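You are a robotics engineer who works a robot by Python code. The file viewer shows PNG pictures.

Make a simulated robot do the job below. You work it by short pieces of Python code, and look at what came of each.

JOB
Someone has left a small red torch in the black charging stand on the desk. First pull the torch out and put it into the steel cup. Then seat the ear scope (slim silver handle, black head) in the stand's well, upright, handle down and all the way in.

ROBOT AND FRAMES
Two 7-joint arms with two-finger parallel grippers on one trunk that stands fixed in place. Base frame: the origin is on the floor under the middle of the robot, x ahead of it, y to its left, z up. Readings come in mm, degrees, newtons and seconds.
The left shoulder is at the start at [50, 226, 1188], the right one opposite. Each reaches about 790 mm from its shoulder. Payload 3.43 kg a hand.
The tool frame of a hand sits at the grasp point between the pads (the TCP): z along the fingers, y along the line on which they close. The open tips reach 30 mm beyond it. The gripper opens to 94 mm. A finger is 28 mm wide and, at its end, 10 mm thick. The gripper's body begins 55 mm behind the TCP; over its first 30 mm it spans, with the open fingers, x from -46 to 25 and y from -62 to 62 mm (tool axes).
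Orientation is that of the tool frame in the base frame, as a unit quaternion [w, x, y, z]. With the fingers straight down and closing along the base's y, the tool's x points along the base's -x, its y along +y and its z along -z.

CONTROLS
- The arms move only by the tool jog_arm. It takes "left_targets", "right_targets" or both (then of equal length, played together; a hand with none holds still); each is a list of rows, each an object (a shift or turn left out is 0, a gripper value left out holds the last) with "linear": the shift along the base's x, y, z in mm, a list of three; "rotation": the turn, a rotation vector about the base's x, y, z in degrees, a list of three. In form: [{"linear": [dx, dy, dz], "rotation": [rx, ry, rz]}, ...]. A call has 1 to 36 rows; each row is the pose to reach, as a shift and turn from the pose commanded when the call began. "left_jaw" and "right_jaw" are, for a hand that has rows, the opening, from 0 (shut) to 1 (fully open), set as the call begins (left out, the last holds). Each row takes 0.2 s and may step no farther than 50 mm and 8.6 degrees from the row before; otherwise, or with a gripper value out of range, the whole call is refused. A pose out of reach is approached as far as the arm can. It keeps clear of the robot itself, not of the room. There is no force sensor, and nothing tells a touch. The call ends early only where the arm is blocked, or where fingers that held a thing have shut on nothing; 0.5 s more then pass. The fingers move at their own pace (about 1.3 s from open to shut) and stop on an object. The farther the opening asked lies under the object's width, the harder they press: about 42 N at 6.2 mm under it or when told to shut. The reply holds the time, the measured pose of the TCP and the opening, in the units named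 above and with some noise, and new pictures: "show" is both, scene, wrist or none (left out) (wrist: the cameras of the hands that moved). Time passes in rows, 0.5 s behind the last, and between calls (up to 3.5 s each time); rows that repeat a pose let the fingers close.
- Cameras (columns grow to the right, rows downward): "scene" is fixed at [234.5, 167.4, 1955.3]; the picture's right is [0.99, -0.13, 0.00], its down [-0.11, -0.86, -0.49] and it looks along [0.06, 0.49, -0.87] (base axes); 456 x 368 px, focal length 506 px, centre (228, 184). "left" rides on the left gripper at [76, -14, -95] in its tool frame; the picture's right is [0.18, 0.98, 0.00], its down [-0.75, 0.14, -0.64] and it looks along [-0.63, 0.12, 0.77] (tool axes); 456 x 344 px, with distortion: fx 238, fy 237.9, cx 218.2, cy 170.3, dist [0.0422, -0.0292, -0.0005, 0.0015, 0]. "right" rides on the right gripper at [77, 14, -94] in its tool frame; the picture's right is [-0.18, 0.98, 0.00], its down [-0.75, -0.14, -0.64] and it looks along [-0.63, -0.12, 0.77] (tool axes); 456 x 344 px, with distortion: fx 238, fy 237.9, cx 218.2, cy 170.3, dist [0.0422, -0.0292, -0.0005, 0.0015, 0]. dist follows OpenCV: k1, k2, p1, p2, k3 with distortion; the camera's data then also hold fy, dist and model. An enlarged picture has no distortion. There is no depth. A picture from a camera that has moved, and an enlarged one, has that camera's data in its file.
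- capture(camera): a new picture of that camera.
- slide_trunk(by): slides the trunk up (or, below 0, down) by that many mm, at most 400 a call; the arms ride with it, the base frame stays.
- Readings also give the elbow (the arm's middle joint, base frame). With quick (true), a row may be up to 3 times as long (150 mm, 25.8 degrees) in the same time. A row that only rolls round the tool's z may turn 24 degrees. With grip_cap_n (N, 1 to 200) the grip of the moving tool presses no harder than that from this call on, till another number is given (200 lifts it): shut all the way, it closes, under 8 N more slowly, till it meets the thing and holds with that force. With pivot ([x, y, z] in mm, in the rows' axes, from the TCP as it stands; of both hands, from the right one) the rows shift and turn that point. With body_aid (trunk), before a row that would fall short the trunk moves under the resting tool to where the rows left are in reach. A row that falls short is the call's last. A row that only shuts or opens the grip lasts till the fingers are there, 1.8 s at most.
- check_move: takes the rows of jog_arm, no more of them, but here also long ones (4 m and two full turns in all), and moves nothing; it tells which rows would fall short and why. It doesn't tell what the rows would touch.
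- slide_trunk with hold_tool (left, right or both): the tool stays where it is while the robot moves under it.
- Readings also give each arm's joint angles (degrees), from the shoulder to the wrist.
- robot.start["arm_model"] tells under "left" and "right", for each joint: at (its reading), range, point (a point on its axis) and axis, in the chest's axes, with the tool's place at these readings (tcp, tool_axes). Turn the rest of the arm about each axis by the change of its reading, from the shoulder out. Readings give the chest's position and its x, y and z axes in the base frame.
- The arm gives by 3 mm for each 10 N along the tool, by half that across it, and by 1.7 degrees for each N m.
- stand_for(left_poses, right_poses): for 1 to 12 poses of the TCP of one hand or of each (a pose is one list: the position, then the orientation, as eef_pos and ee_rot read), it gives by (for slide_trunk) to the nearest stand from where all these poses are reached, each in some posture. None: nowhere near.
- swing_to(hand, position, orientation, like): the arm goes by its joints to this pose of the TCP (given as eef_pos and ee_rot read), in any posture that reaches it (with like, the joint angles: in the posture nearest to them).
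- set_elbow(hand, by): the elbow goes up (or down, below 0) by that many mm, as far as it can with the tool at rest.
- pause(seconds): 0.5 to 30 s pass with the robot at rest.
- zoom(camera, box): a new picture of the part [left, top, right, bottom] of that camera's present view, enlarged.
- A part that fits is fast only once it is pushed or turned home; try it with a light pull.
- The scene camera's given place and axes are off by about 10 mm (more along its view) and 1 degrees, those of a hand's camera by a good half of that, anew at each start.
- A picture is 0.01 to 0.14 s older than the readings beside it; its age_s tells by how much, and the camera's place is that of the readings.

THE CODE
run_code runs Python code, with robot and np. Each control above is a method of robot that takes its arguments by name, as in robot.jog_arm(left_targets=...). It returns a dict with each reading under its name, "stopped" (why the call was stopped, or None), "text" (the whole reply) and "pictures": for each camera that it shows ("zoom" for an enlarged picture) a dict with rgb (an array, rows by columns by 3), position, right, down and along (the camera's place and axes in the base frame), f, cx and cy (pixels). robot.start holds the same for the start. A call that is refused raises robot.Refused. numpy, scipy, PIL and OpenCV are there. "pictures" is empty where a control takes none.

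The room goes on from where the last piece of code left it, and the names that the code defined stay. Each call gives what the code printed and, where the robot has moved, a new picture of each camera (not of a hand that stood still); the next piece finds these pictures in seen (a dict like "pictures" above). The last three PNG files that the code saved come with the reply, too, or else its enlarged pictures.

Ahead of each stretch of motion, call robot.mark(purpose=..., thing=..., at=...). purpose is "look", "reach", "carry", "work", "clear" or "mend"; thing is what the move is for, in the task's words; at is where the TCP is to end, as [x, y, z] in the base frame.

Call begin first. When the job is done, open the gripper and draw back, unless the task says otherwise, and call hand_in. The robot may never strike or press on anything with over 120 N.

Request:
begin()

```text
The code runs in /workdir/runs/start0.
time_s: 0.0
left_eef_pos: [274.4, 304.1, 1206.3]
left_ee_rot: [0.0, -0.001, 1.0, 0.0]
left_width: 93.9
left_joint angles: [8.5, 120.8, 23.1, 124.0, -46.7, 96.1, -139.4]
left_elbow: [44.8, 481.7, 1350.1]
right_eef_pos: [283.9, 7.2, 1263.3]
right_ee_rot: [0.001, 0.0, 1.0, 0.0]
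right_width: 93.9
right_joint angles: [126.0, 12.9, -75.8, 97.7, -50.9, 104.2, -85.5]
right_elbow: [290.3, -272.9, 1367.8]
trunk travel left (down, up): [-216.0, 51.0]
chest position: [-1.2, 1.5, 1187.9]
chest axes: [[1.0, 0.0004, 0.0], [-0.0004, 1.0, 0.0], [0.0, 0.0, 1.0]]
at 0 s; pictures: scene, right, left
```

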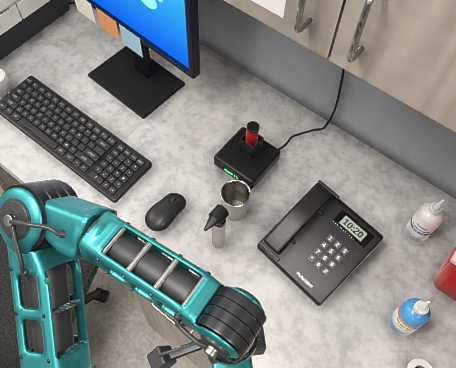

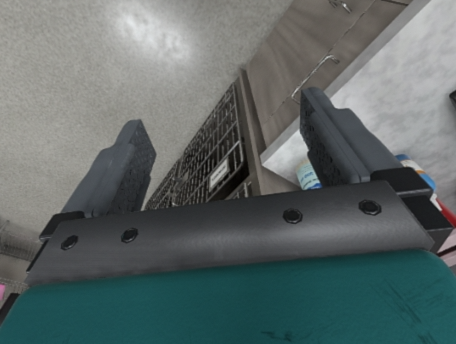

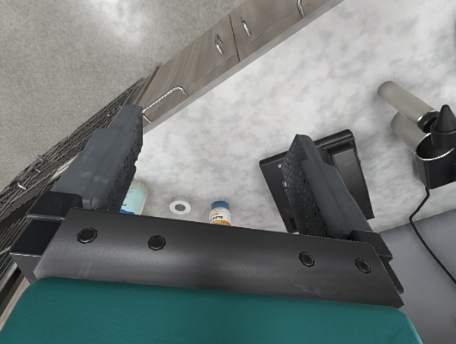

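```python
import json
s=robot.start
print({k:v for k,v in s.items() if k not in('pictures','text')})
for k,p in s['pictures'].items():
    print(k,{a:b for a,b in p.items() if a!='rgb'})
z1=robot.zoom(camera='scene',box=[190,110,300,260])
z2=robot.zoom(camera='left',box=[356,70,456,210])
for z in (z1,z2):
    p=z['pictures']['zoom']; print(p['rgb'].shape,{a:b for a,b in p.items() if a!='rgb'})
```

```text
{'stopped': None, 'time_s': 0.0, 'left_eef_pos': [274.4, 304.1, 1206.3], 'left_ee_rot': [0.0, -0.001, 1.0, 0.0], 'left_width': 93.9, 'left_joint angles': [8.5, 120.8, 23.1, 124.0, -46.7, 96.1, -139.4], 'left_elbow': [44.8, 481.7, 1350.1], 'right_eef_pos': [283.9, 7.2, 1263.3], 'right_ee_rot': [0.001, 0.0, 1.0, 0.0], 'right_width': 93.9, 'right_joint angles': [126.0, 12.9, -75.8, 97.7, -50.9, 104.2, -85.5], 'right_elbow': [290.3, -272.9, 1367.8], 'trunk travel left (down, up)': [-216.0, 51.0], 'chest position': [-1.2, 1.5, 1187.9], 'chest axes': [[1.0, 0.0004, 0.0], [-0.0004, 1.0, 0.0], [0.0, 0.0, 1.0]], 'arm_model': {'left': {'at': [8.48, 120.81, 23.14, 124.02, -46.66, 96.06, -139.36], 'range': [[-66.0, 170.0], [-23.0, 147.0], [-147.0, 147.0], [2.0, 144.0], [-164.0, 164.0], [-115.0, 115.0], [-172.0, 172.0]], 'point': [[50.0, 161.2, 0.0], [50.0, 225.6, 0.0], [43.1, 303.9, 46.2], [44.3, 482.5, 163.3], [123.6, 433.6, 186.9], [274.6, 304.2, 208.0], [274.6, 304.2, 153.0]], 'axis': [[0.0, -1.0, 0.0], [0.9891, 0.0, 0.1474], [0.0755, -0.8588, -0.5066], [0.5051, 0.471, -0.7232], [-0.7549, 0.6473, -0.1056], [0.651, 0.7591, 0.0], [0.0, 0.0, 1.0]], 'slides': [False, False, False, False, False, False, False], 'tcp': [274.6, 304.2, 18.0], 'tool_axes': [[-1.0, -0.0005, 0.0], [-0.0005, 1.0, 0.0], [0.0, 0.0, -1.0]]}, 'right': {'at': [126.0, 12.88, -75.78, 97.74, -50.87, 104.18, -85.51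], 'range': [[-66.0, 170.0], [-23.0, 147.0], [-147.0, 147.0], [2.0, 144.0], [-164.0, 164.0], [-115.0, 115.0], [-172.0, 172.0]], 'point': [[50.0, -161.2, 0.0], [50.0, -225.6, 0.0], [121.9, -245.9, 52.2], [290.2, -274.4, 180.6], [298.8, -185.4, 215.9], [283.6, 7.8, 265.0], [283.6, 7.8, 210.0]], 'axis': [[0.0, -1.0, 0.0], [0.5877, 0.0, -0.8091], [0.7887, -0.2229, 0.5729], [-0.614, -0.2395, 0.7521], [-0.076, 0.9664, 0.2457], [-0.9969, -0.0785, 0.0001], [-0.0002, 0.0007, -1.0]], 'slides': [False, False, False, False, False, False, False], 'tcp': [283.5, 7.9, 75.0], 'tool_axes': [[-1.0, -0.0002, 0.0002], [-0.0002, 1.0, 0.0007], [-0.0002, 0.0007, -1.0]]}}}
scene {'position': array([ 234.5,  167.4, 1955.3]), 'right': array([ 0.9919, -0.1271,  0.    ]), 'down': array([-0.1105, -0.8622, -0.4944]), 'along': array([ 0.0628,  0.4904, -0.8692]), 'f': 505.5, 'cx': 228.0, 'cy': 184.0, 'age_s': 0.108}
right {'position': array([ 206.2,   22.3, 1357.7]), 'right': array([0.1817, 0.9833, 0.0024]), 'down': array([ 0.753 , -0.1408,  0.6428]), 'along': array([ 0.6324, -0.115 , -0.7661]), 'f': 238.0, 'cx': 218.2, 'cy': 170.3, 'fy': 237.9, 'dist': array([ 0.0422, -0.0292, -0.0005,  0.0015,  0.    ]), 'model': 'radial', 'age_s': 0.037}
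left {'position': array([ 198.5,  290. , 1301. ]), 'right': array([-1.861e-01,  9.825e-01, -5.000e-04]), 'down': array([0.7531, 0.143 , 0.6421]), 'along': array([ 0.631 ,  0.1192, -0.7666]), 'f': 238.0, 'cx': 218.2, 'cy': 170.3, 'fy': 237.9, 'dist': array([ 0.0422, -0.0292, -0.0005,  0.0015,  0.    ]), 'model': 'radial', 'age_s': 0.039}
(368, 456, 3) {'position': array([ 234.5,  167.4, 1955.3]), 'right': array([ 0.9919, -0.1271,  0.    ]), 'down': array([-0.1105, -0.8622, -0.4944]), 'along': array([ 0.0628,  0.4904, -0.8692]), 'f': 1240.2, 'cx': 186.3, 'cy': 181.5, 'age_s': 0.108}
(347, 456, 3) {'position': array([ 198.5,  290. , 1301. ]), 'right': array([-1.861e-01,  9.825e-01, -5.000e-04]), 'down': array([0.7531, 0.143 , 0.6421]), 'along': array([ 0.631 ,  0.1192, -0.7666]), 'f': 597.8, 'cx': -146.9, 'cy': 248.2, 'age_s': 0.039}
at 0 s; pictures: 002_zoom.png, 003_zoom.png
```

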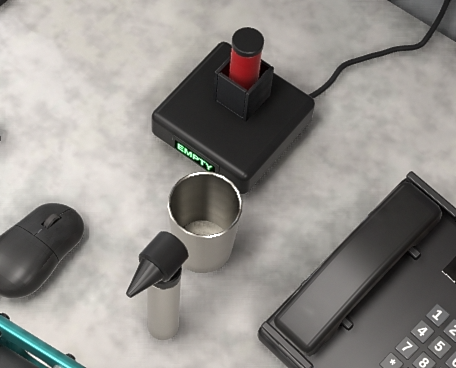

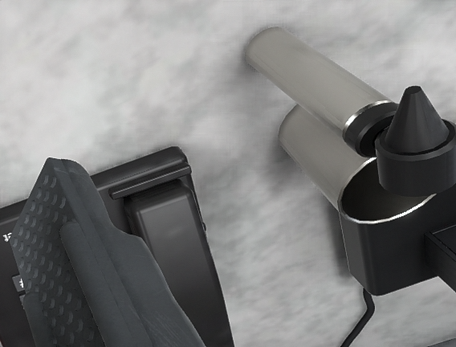

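```python
from PIL import Image
import cv2
Z={}
def zoom(name,cam,box,scale=2):
    z=robot.zoom(camera=cam,box=box); p=z['pictures']['zoom']; Z[name]=p
    im=Image.fromarray(p['rgb']); im=im.resize((im.width*scale,im.height*scale),Image.BICUBIC); im.save(name+'.png')
    print(name,p['rgb'].shape,p['f'],p['cx'],p['cy'])
    return p
zoom('s_stand','scene',[208,115,288,185])
zoom('s_scope','scene',[190,175,270,255])
zoom('l_scope','left',[366,70,456,170])
```

```text
s_stand (368, 456, 3) 2657.7 122.9 362.7
s_scope (368, 456, 3) 2325.5 218.8 41.4
l_scope (347, 456, 3) 836.3 -387.4 347.3
at 0 s; pictures: s_stand.png, s_scope.png, l_scope.png
```

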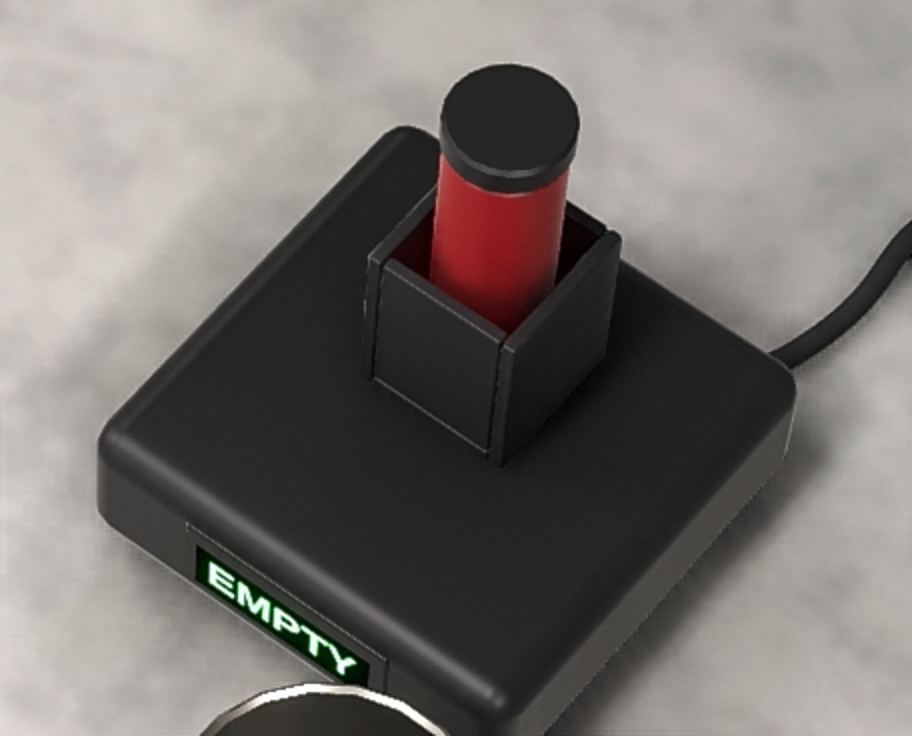

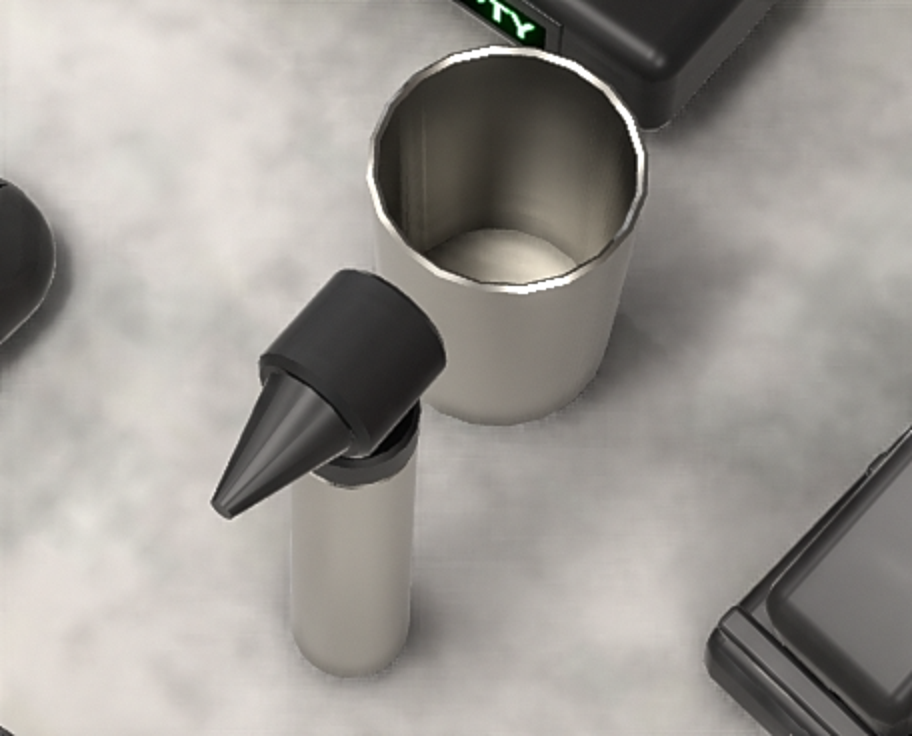

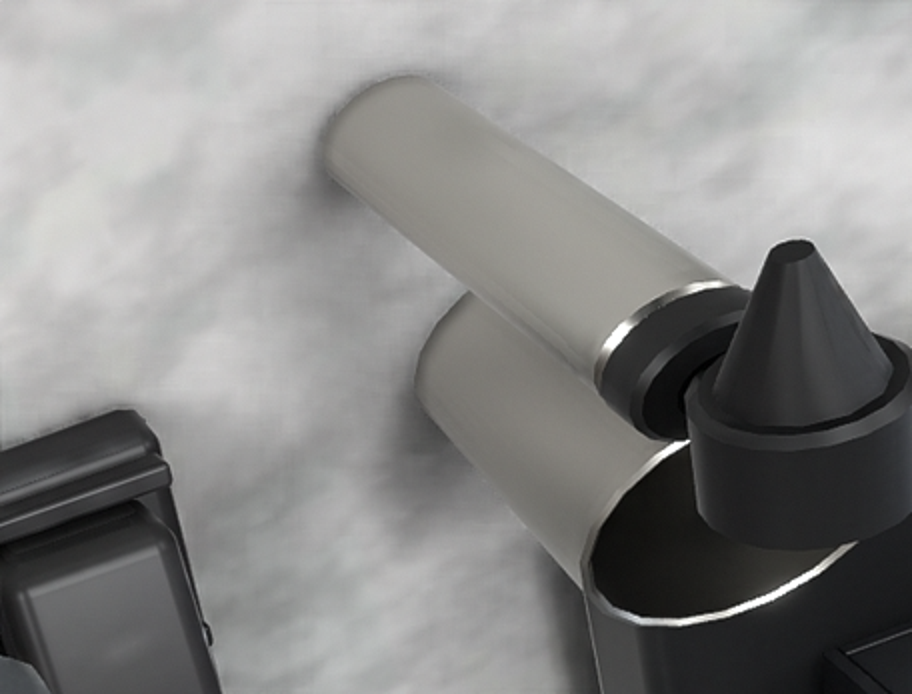

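```python
def ray(p,u,v,sc=2):
    u=(u+.5)/sc-.5; v=(v+.5)/sc-.5
    if 'dist' in p and p.get('dist') is not None:
        K=np.array([[p['f'],0,p['cx']],[0,p.get('fy',p['f']),p['cy']],[0,0,1]])
        x,y=cv2.undistortPoints(np.array([[[u,v]]],float),K,np.array(p['dist']))[0,0]
    else: x,y=(u-p['cx'])/p['f'],(v-p['cy'])/p['f']
    d=p['along']+x*p['right']+y*p['down']
    return np.array(p['position'],float),d/np.linalg.norm(d)
def tri(*rs):
    A=np.zeros((3,3));b=np.zeros(3)
    for o,d in rs:
        M=np.eye(3)-np.outer(d,d);A+=M;b+=M@o
    P=np.linalg.solve(A,b)
    return P.round(1),[round(float(np.linalg.norm(np.cross(P-o,d))),1) for o,d in rs]
def atz(r,z):
    o,d=r; return (o+d*(z-o[2])/d[2]).round(1)
def proj(p,P,sc=2):
    P=np.atleast_2d(np.array(P,float))-p['position']
    x=P@p['right']/(P@p['along']);y=P@p['down']/(P@p['along'])
    if p.get('dist') is not None:
        k1,k2,p1,p2,k3=p['dist'];r2=x*x+y*y;k=1+k1*r2+k2*r2*r2+k3*r2**3
        x,y=x*k+2*p1*x*y+p2*(r2+2*x*x),y*k+p1*(r2+2*y*y)+2*p2*x*y
    return np.stack([(x*p['f']+p['cx']+.5)*sc-.5,(y*p.get('fy',p['f'])+p['cy']+.5)*sc-.5],-1)
print('tip',tri(ray(Z['s_scope'],222,509),ray(Z['l_scope'],792,250)))
print('base',tri(ray(Z['s_scope'],351,626),ray(Z['l_scope'],385,132)))
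print('collar',tri(ray(Z['s_scope'],357,432),ray(Z['l_scope'],680,355)))
print('cupbase',tri(ray(Z['s_scope'],500,325),ray(Z['l_scope'],510,370)))
print('phone corner',tri(ray(Z['s_scope'],712,645),ray(Z['l_scope'],137,415)))
```

```text
tip (array([ 255.7,  577.2, 1040.8]), [16.2, 16.2])
base (array([283.5, 598.1, 913.2]), [16.8, 16.8])
collar (array([ 287. ,  603.5, 1013.1]), [16.1, 16.1])
cupbase (array([331.8, 670.5, 915.3]), [19.7, 19.7])
phone corner (array([364. , 575.5, 923.9]), [15.4, 15.4])
at 0 s; pictures: none, as the robot has not moved
```

```python
sc=s['pictures']['scene']
for n,(u,v) in dict(wall1=(200,42),wall2=(440,200),edge1=(0,165),edge2=(140,305),mon_base=(144,118),mouse=(165,211),phoneL=(258,245),phoneT=(320,182),scope=(219,243),cup=(234,211),standF=(252,186),standL=(215,165),standR=(280,157)).items():
    print(n,atz(ray(sc,u,v,1),910))
zoom('s_a','scene',[0,0,228,184]);zoom('s_b','scene',[200,0,456,200]);zoom('s_c','scene',[0,150,290,368])
```

```text
wall1 [ 290.2 1226.   910. ]
wall2 [796.  651.5 910. ]
edge1 [-233.   880.3  910. ]
edge2 [ 90.2 491.4 910. ]
mon_base [120.7 978.1 910. ]
mouse [156.6 704.5 910. ]
phoneL [356.4 593.7 910. ]
phoneT [528.3 734.7 910. ]
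scope [270.9 609.5 910. ]
cup [314.6 684.3 910. ]
standF [365.8 744.5 910. ]
standL [285.4 813.9 910. ]
standR [446.3 816.5 910. ]
s_a (368, 456, 3) 1011.1 456.0 368.0
s_b (368, 456, 3) 900.5 49.9 327.8
s_c (368, 456, 3) 794.9 358.5 78.7
at 0 s; pictures: s_a.png, s_b.png, s_c.png
```

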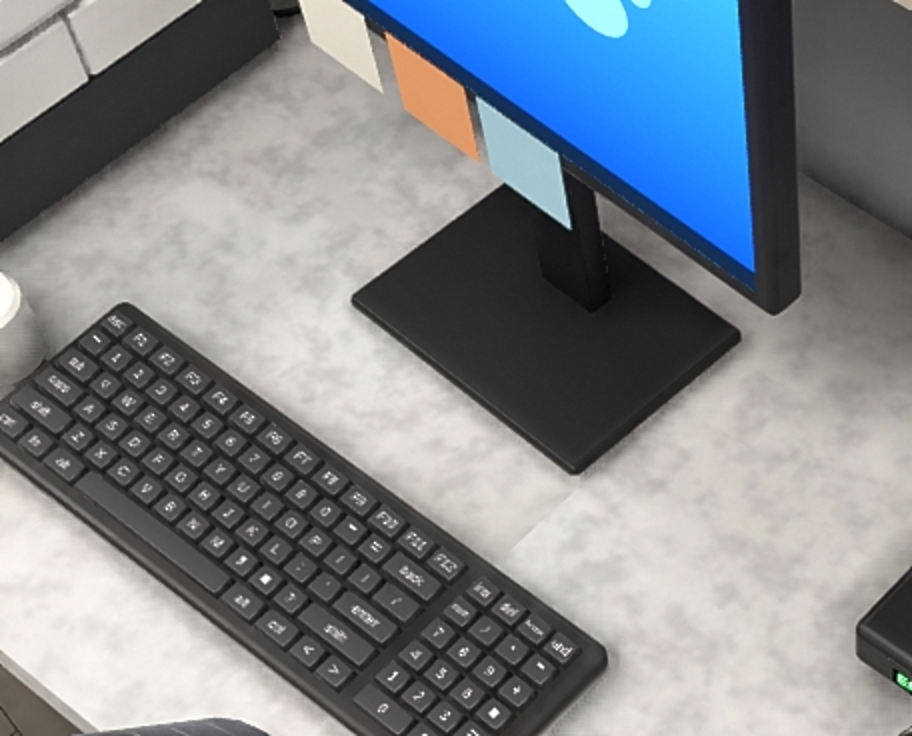

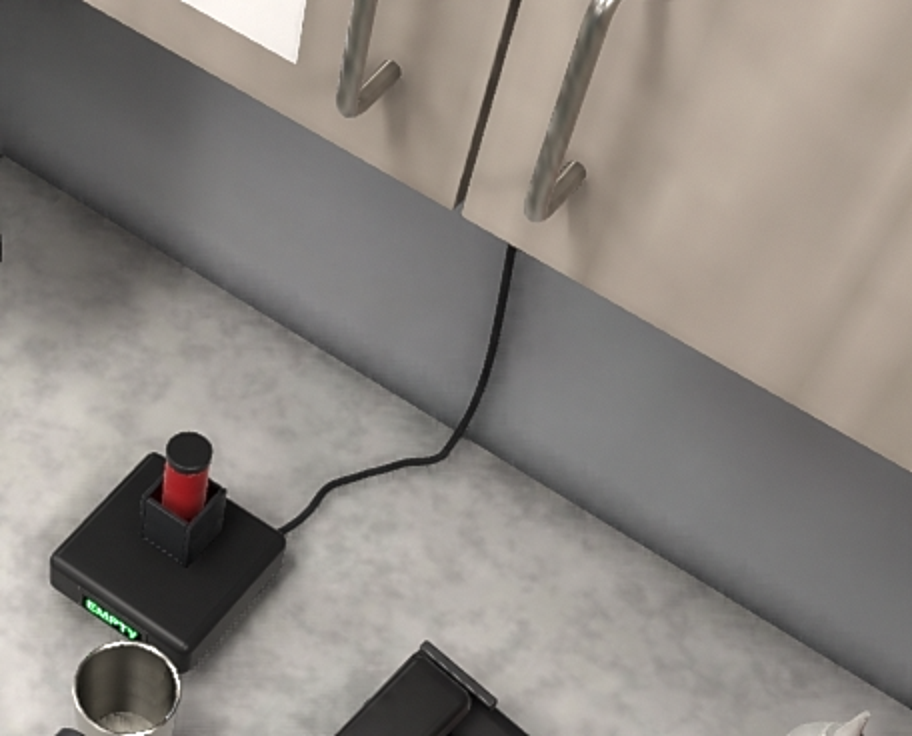

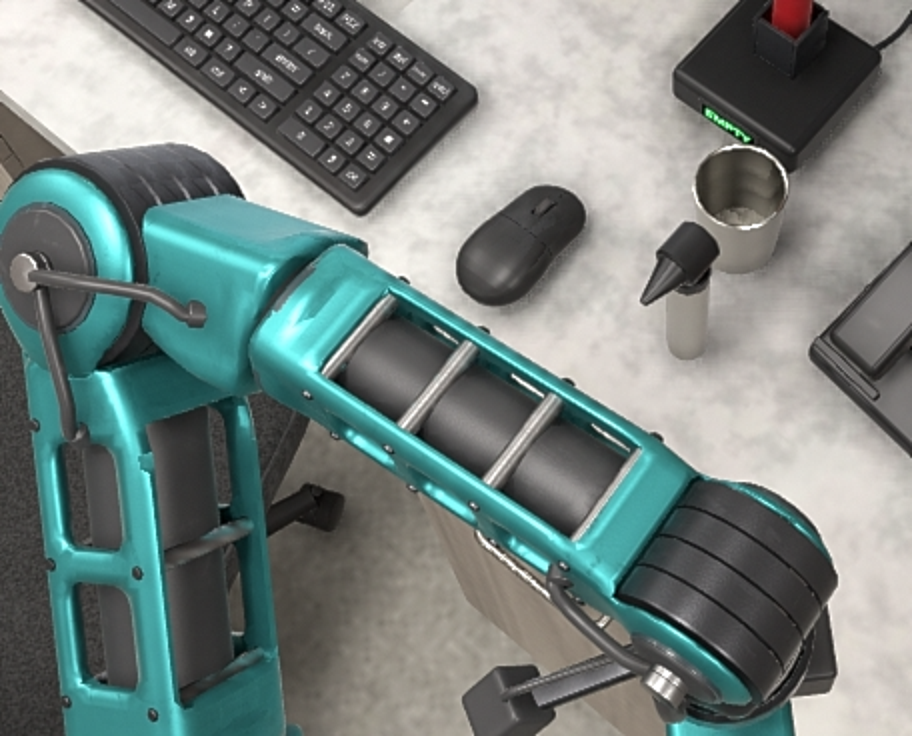

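```python
from scipy.spatial.transform import Rotation as Rot, Slerp
from scipy.optimize import least_squares
am=s['arm_model']['left']; chest=np.array(s['chest position'])
def fk(q,chest=chest):
    R=np.eye(3);t=np.zeros(3);pts=[]
    for i in range(7):
        a=np.array(am['axis'][i]);a=a/np.linalg.norm(a);p=np.array(am['point'][i])
        pts.append(R@p+t+chest)
        Ri=Rot.from_rotvec(a*np.radians(q[i]-am['at'][i])).as_matrix()
        t=R@(p-Ri@p)+t;R=R@Ri
    return R@np.array(am['tcp'])+t+chest,R@np.array(am['tool_axes']).T,np.array(pts)
def ori(az,pitch):
    a,p=np.radians([az,pitch]);h=np.array([np.cos(a),np.sin(a),0]);u=np.array([0,0,1.])
    z=h*np.cos(p)-u*np.sin(p);x=h*np.sin(p)+u*np.cos(p)
    return np.stack([x,np.cross(z,x),z],1)
def quat(R):
    x,y,z,w=Rot.from_matrix(R).as_quat();return [float(w),float(x),float(y),float(z)]
def Rq(q): return Rot.from_quat([q[1],q[2],q[3],q[0]]).as_matrix()
rng=np.array(am['range'])
def ik(P,R,q0,w=0.02):
    def f(q):
        p,r,_=fk(q);return np.r_[p-P,Rot.from_matrix(r@R.T).as_rotvec()*300,w*(q-q0)]
    r=least_squares(f,np.clip(q0,rng[:,0]+3,rng[:,1]-3),bounds=(rng[:,0]+2,rng[:,1]-2));return r.x,np.linalg.norm(r.fun[:6])
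q0=np.array(am['at']);qq=q0.copy();qq[6]=0
for n,P,az,pt in [('look',(235,540,1160),55,40),('mid',(300,680,1130),58,38),('torch',(370,820,1010),58,38),('up',(370,820,1120),58,38),('cup',(320,680,1030),58,38),('scope',(275,605,1000),50,38)]:
    q,e=ik(np.array(P,float),ori(az,pt),qq);qq=q;print(n,q.round(0),round(e,1),'elbow',fk(q)[2][3].round(0),'wrist',fk(q)[2][5].round(0))
print(robot.stand_for(left_poses=[[235,540,1160]+quat(ori(55,40)),[370,820,1010]+quat(ori(58,38)),[275,605,1000]+quat(ori(50,38))])['text'])
zoom('f_l','left',[50,90,170,230]);zoom('f_r','left',[260,115,380,255])
```

```text
look [  59.  142.  -53.  141. -111.   62.   76.] 0.0 elbow [-141.  428. 1315.] wrist [ 152.  421. 1282.]
mid [  52.  123.  -60.  111. -121.   53.   71.] 0.0 elbow [ -64.  491. 1289.] wrist [ 221.  553. 1247.]
torch [  47.   94.  -64.   64. -121.   34.   53.] 0.0 elbow [  54.  531. 1195.] wrist [ 291.  693. 1127.]
up [  56.   95.  -50.   64. -118.   52.   37.] 0.0 elbow [  47.  531. 1205.] wrist [ 291.  693. 1237.]
cup [  59.  113.  -78.  109. -140.   50.   84.] 0.0 elbow [ -35.  515. 1243.] wrist [ 241.  553. 1147.]
scope [  63.  123.  -91.  127. -155.   47.   94.] 0.0 elbow [ -82.  494. 1254.] wrist [ 179.  490. 1117.]
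by: 0.0
f_l (347, 456, 3) 592.0 494.5 198.5
f_r (347, 456, 3) 592.3 -21.9 137.0
at 0 s; pictures: scene, f_l.png, f_r.png
```

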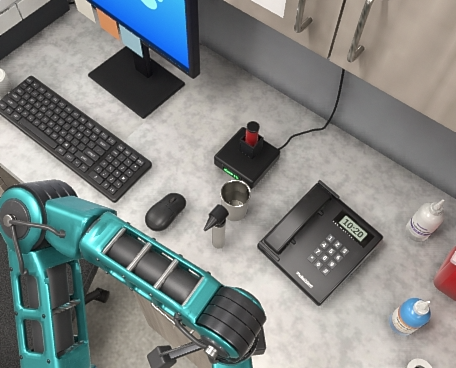

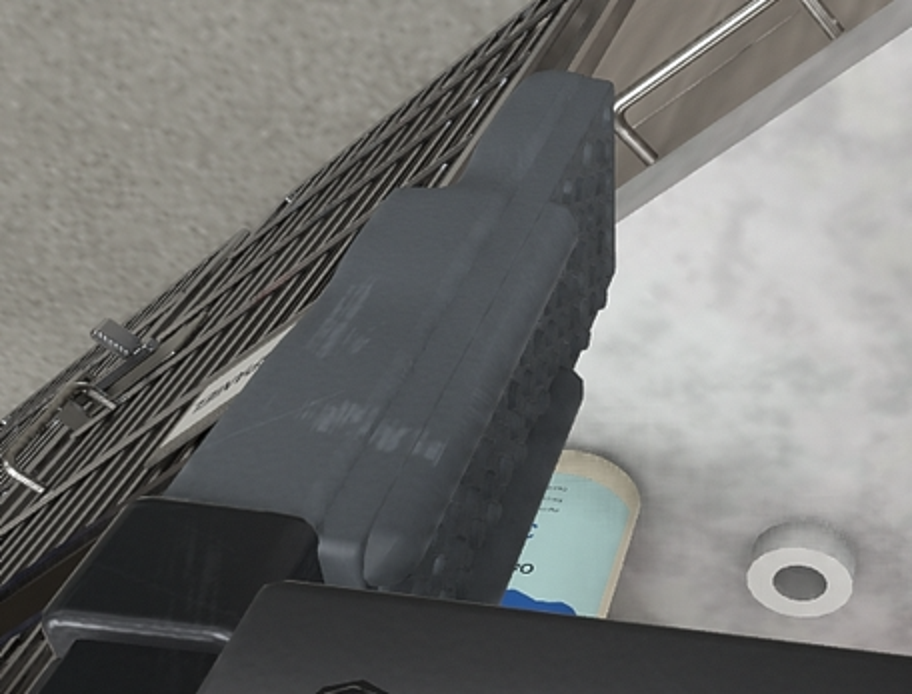

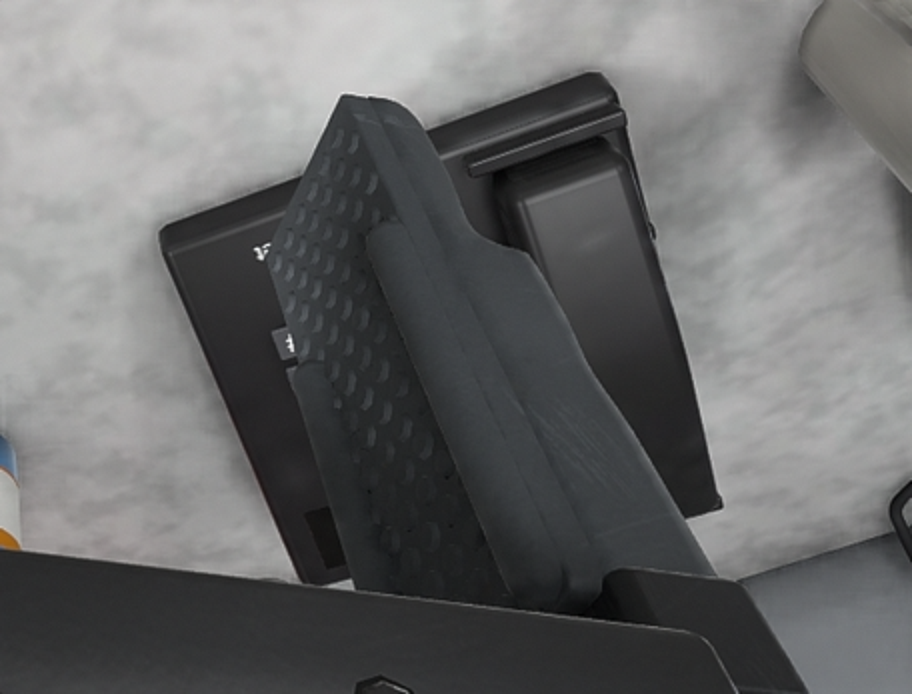

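```python
def totool(p,pos,R):
    q=dict(p);q['position']=R.T@(p['position']-np.array(pos))
    for k in('right','down','along'):q[k]=R.T@p[k]
    return q
P0=np.array(s['left_eef_pos']);R0=Rq(s['left_ee_rot'])
fl=totool(Z['f_l'],P0,R0);fr=totool(Z['f_r'],P0,R0)
print(fl['position'],fl['right'],fl['down'],fl['along'])
def aty(r,y): o,d=r;return (o+d*(y-o[1])/d[1]).round(1)
for uv in[(344,95),(267,256),(372,228),(288,368)]:print(aty(ray(fr,*uv),47))
for uv in[(612,83),(614,270),(575,215),(582,380)]:print(aty(ray(fl,*uv),-47))
# path: yaw +235 deg while tilting out and moving over the desk
def rows_from(poses,Pc,Rc):
    return [dict(linear=[float(v) for v in (np.array(P)-Pc)],rotation=[float(v) for v in np.degrees(Rot.from_matrix(R@Rc.T).as_rotvec())]) for P,R in poses]
Pl=np.array([250,555,1165.]);N=34;poses=[]
ts=np.cumsum(np.r_[.4,.75,np.ones(N-4),.75,.4]);ts/=ts[-1]
for t in ts:
    az=180+235*t;tilt=50*t**2
    Rz=ori(az,90);ax=np.array([np.sin(np.radians(55)),-np.cos(np.radians(55)),0])
    R=Rot.from_rotvec(ax*np.radians(tilt)).as_matrix()@Rz
    W=(P0+[0,0,190])*(1-t)+t*(Pl-190*ori(55,40)[:,2])
    poses.append((W+190*R[:,2],R))
print(np.abs(poses[-1][1]-ori(55,40)).max(),poses[-1][0])
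rows=rows_from(poses,P0,R0)
c=robot.check_move(left_targets=rows);print(c['text'])
qq=q0.copy()
for i,(P,R) in enumerate(poses):
    qq,e=ik(P,R,qq)
    if i%4==1:print(P.round(0),qq.round(0),round(e,1),fk(qq)[2][3].round(0))
```

```text
[ 75.92804817 -13.94817195 -94.7       ] [1.84134630e-01 9.82870235e-01 5.00000000e-04] [-0.75338449  0.14149352 -0.6421    ] [-0.63123714  0.11793776  0.7666    ]
[ 9.3 47.  31.3]
[-17.4  47.   32.2]
[ 4.3 47.  10.9]
[-20.5  47.   13.3]
[  6.5 -47.   38.2]
[-20.3 -47.   37.4]
[ -1.3 -47.   20.7]
[-25.6 -47.   20.6]
3.3306690738754696e-16 [ 250.  555. 1165.]
left hand would fall short: row 26, 27, 28, 29, 30, 31, 32, 33, 34 (row 26: joint 6, 7 at its end (1 is at the shoulder); short by 5.0 mm and 170.0 degrees; another posture of the arm reaches the last pose; with body_aid the robot looks for a place from which the rows are in reach)
[ 271.  309. 1202.] [  11.  121.   20.  125.  -47.   95. -132.] 0.0 [  37.  484. 1351.]
[ 260.  329. 1189.] [  20.  122.    8.  128.  -49.   93. -107.] 0.0 [  10.  483. 1349.]
[ 251.  352. 1176.] [ 29. 127.  -4. 130. -51.  88. -85.] 0.0 [ -21.  470. 1358.]
[ 246.  380. 1164.] [ 33. 135. -15. 133. -54.  81. -63.] 0.0 [ -50.  446. 1375.]
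[ 244.  412. 1154.] [ 34. 142. -24. 134. -59.  71. -40.] 0.0 [ -69.  419. 1393.]
[ 244.  447. 1148.] [ 37. 145. -31. 136. -68.  65. -12.] 0.0 [ -82.  410. 1393.]
[ 245.  485. 1147.] [ 40. 145. -38. 136. -81.  60.  19.] 0.0 [ -95.  411. 1383.]
[ 248.  524. 1154.] [ 44. 145. -45. 137. -96.  56.  52.] 0.0 [-108.  413. 1371.]
[ 250.  555. 1165.] [  50.  143.  -50.  136. -110.   55.   78.] 0.0 [-121.  421. 1349.]
at 0 s; pictures: scene
```

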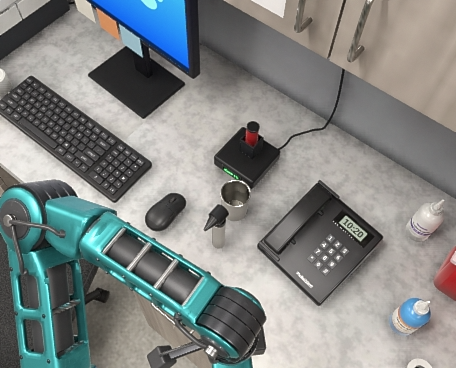

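```python
def rows_from(poses,Pc,Rc):
    out=[];prev=np.zeros(3)
    for P,R in poses:
        rv=np.degrees(Rot.from_matrix(R@Rc.T).as_rotvec());n=np.linalg.norm(rv)
        if n>90:
            alt=rv/n*(n-360)
            if np.linalg.norm(alt-prev)<np.linalg.norm(rv-prev):rv=alt
        prev=rv;out.append(dict(linear=[float(v) for v in(np.array(P)-Pc)],rotation=[float(v) for v in rv]))
    return out
Pl=np.array([255,565,1165.]);poses=[]
for t in ts:
    R=Rot.from_rotvec(ax*np.radians(50*t**2)).as_matrix()@ori(180+235*t,90)
    P=P0*(1-t)+Pl*t+np.array([25,0,0])*np.sin(np.pi*t)
    poses.append((P,R))
rows=rows_from(poses,P0,R0)
rv=np.array([r['rotation'] for r in rows]);print(np.linalg.norm(np.diff(rv,axis=0),axis=1).max(), max(np.degrees(Rot.from_matrix(b[1]@a[1].T).magnitude()) for a,b in zip(poses,poses[1:])))
c=robot.check_move(left_targets=rows);print(c['text'])
```

```text
11.566199778118484 7.845553127566746
every row is in reach
at 0 s; pictures: scene
```

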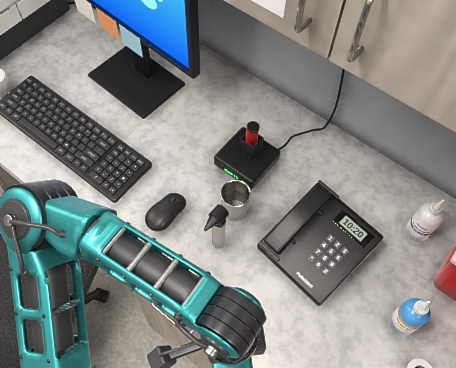

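```python
robot.mark(purpose='reach',thing='red torch',at=Pl.tolist())
r=robot.jog_arm(left_targets=rows,left_jaw=0.7)
print(r['text'])
Pc,Rc=poses[-1]
ST={'0':(P0,R0,93.9)}
def rec(n,r): ST[n]=(np.array(r['left_eef_pos']),Rq(r['left_ee_rot']),r['left_width'])
rec('1',r)
```

```text
time_s: 7.2
left_eef_pos: [255.6, 565.5, 1165.2]
left_ee_rot: [-0.194, 0.804, 0.419, 0.376]
left_width: 66.0
left_joint angles: [60.5, 135.6, -53.6, 134.0, -112.1, 63.8, 72.4]
left_elbow: [-122.0, 449.1, 1300.1]
right_eef_pos: [283.9, 7.2, 1263.4]
right_ee_rot: [0.001, 0.0, 1.0, 0.0]
right_width: 93.9
right_joint angles: [126.0, 12.9, -75.8, 97.7, -50.9, 104.2, -85.5]
right_elbow: [290.3, -272.9, 1367.8]
left joints allow a turn about the tool's z of: [250.0, -110.0]
trunk travel left (down, up): [-216.0, 51.0]
chest position: [-1.2, 1.5, 1188.0]
chest axes: [[1.0, 0.0, 0.0001], [0.0, 1.0, 0.0], [-0.0001, 0.0, 1.0]]
at 7 s; pictures: scene, left
```

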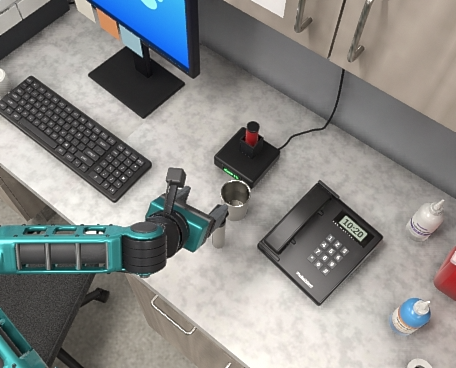

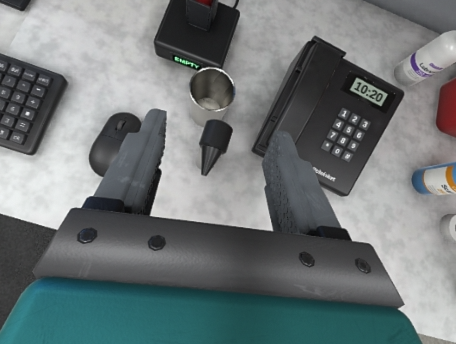

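```python
Z['full1']=seen['left'];Z['full0']=s['pictures']['left']
zoom('1_phone','left',[270,50,410,190]);zoom('s_phone','scene',[280,195,390,305]);zoom('1_kb','left',[0,45,130,165]);zoom('s_kb','scene',[60,120,170,210])
zoom('1_scope','left',[170,105,260,185]);zoom('1_cup','left',[135,0,285,125]);zoom('1_fing','left',[110,95,330,240])
```

```text
1_phone (347, 456, 3) 595.2 -71.5 297.5
s_phone (368, 456, 3) 1691.2 -130.0 -36.8
1_kb (347, 456, 3) 693.7 670.9 361.7
s_kb (368, 456, 3) 2067.1 690.0 261.7
1_scope (347, 456, 3) 1034.8 242.0 282.8
1_cup (347, 456, 3) 671.8 251.0 473.9
1_fing (347, 456, 3) 497.2 224.6 178.9
at 7 s; pictures: 1_scope.png, 1_cup.png, 1_fing.png
```

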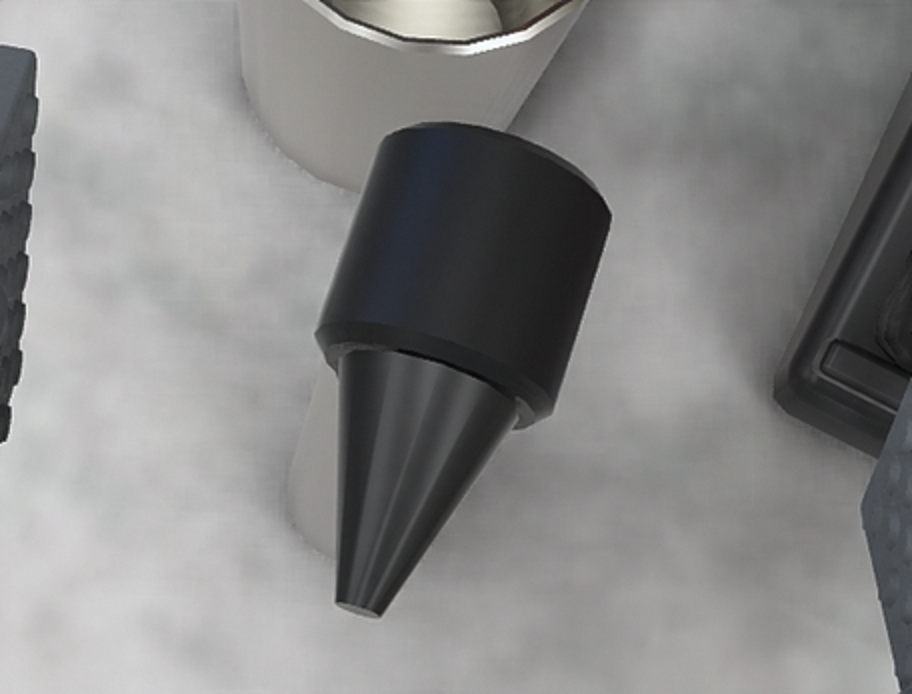

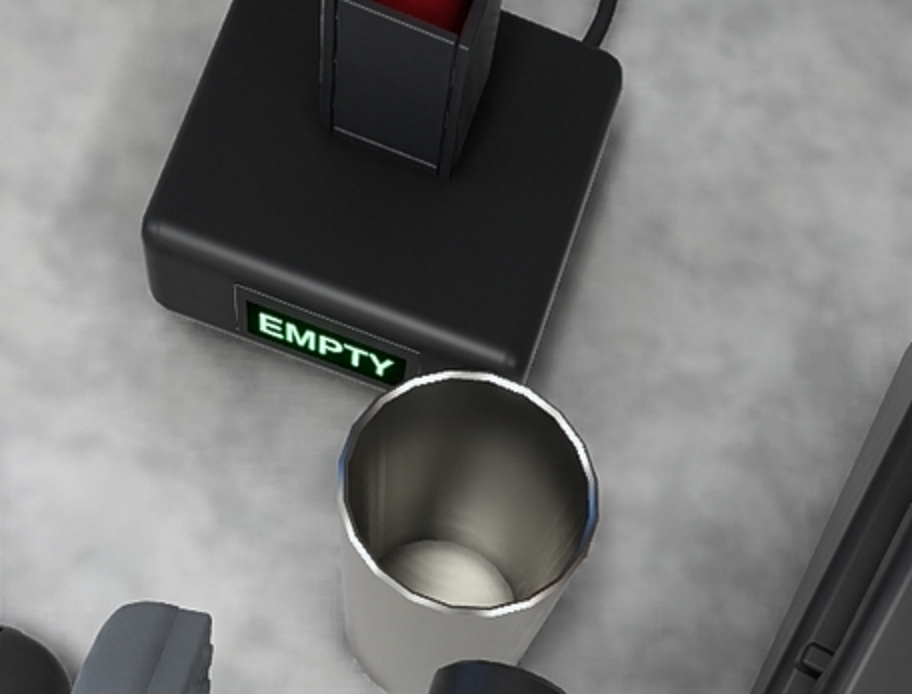

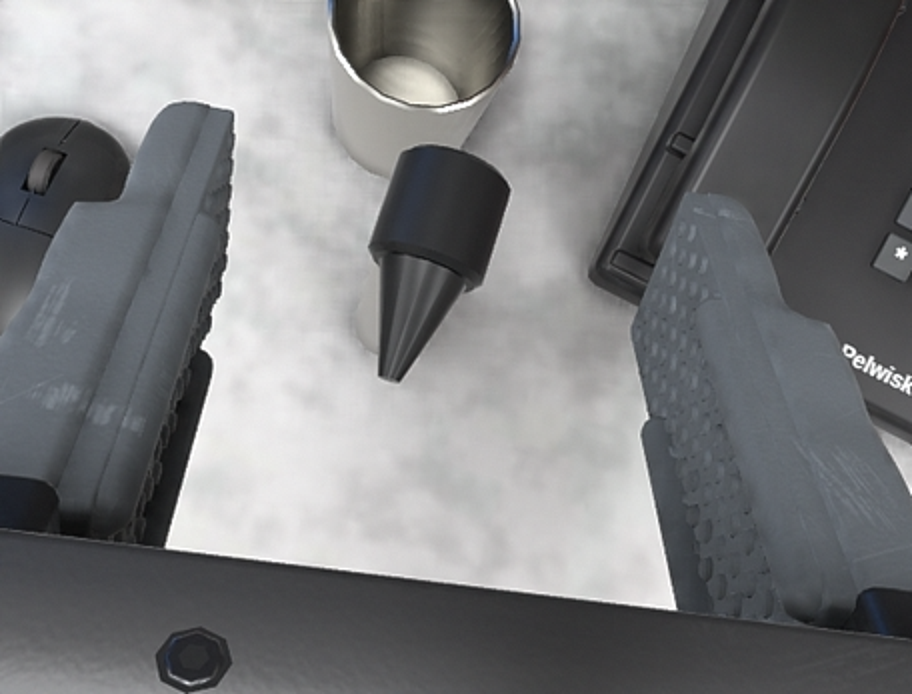

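```python
zoom('s1_grip','scene',[145,160,240,255])
for n in('1_phone','s_phone'):Image.open(n+'.png').save(n+'_.png')
```

```text
s1_grip (368, 456, 3) 1958.3 365.5 93.0
at 7 s; pictures: s1_grip.png, 1_phone_.png, s_phone_.png
```

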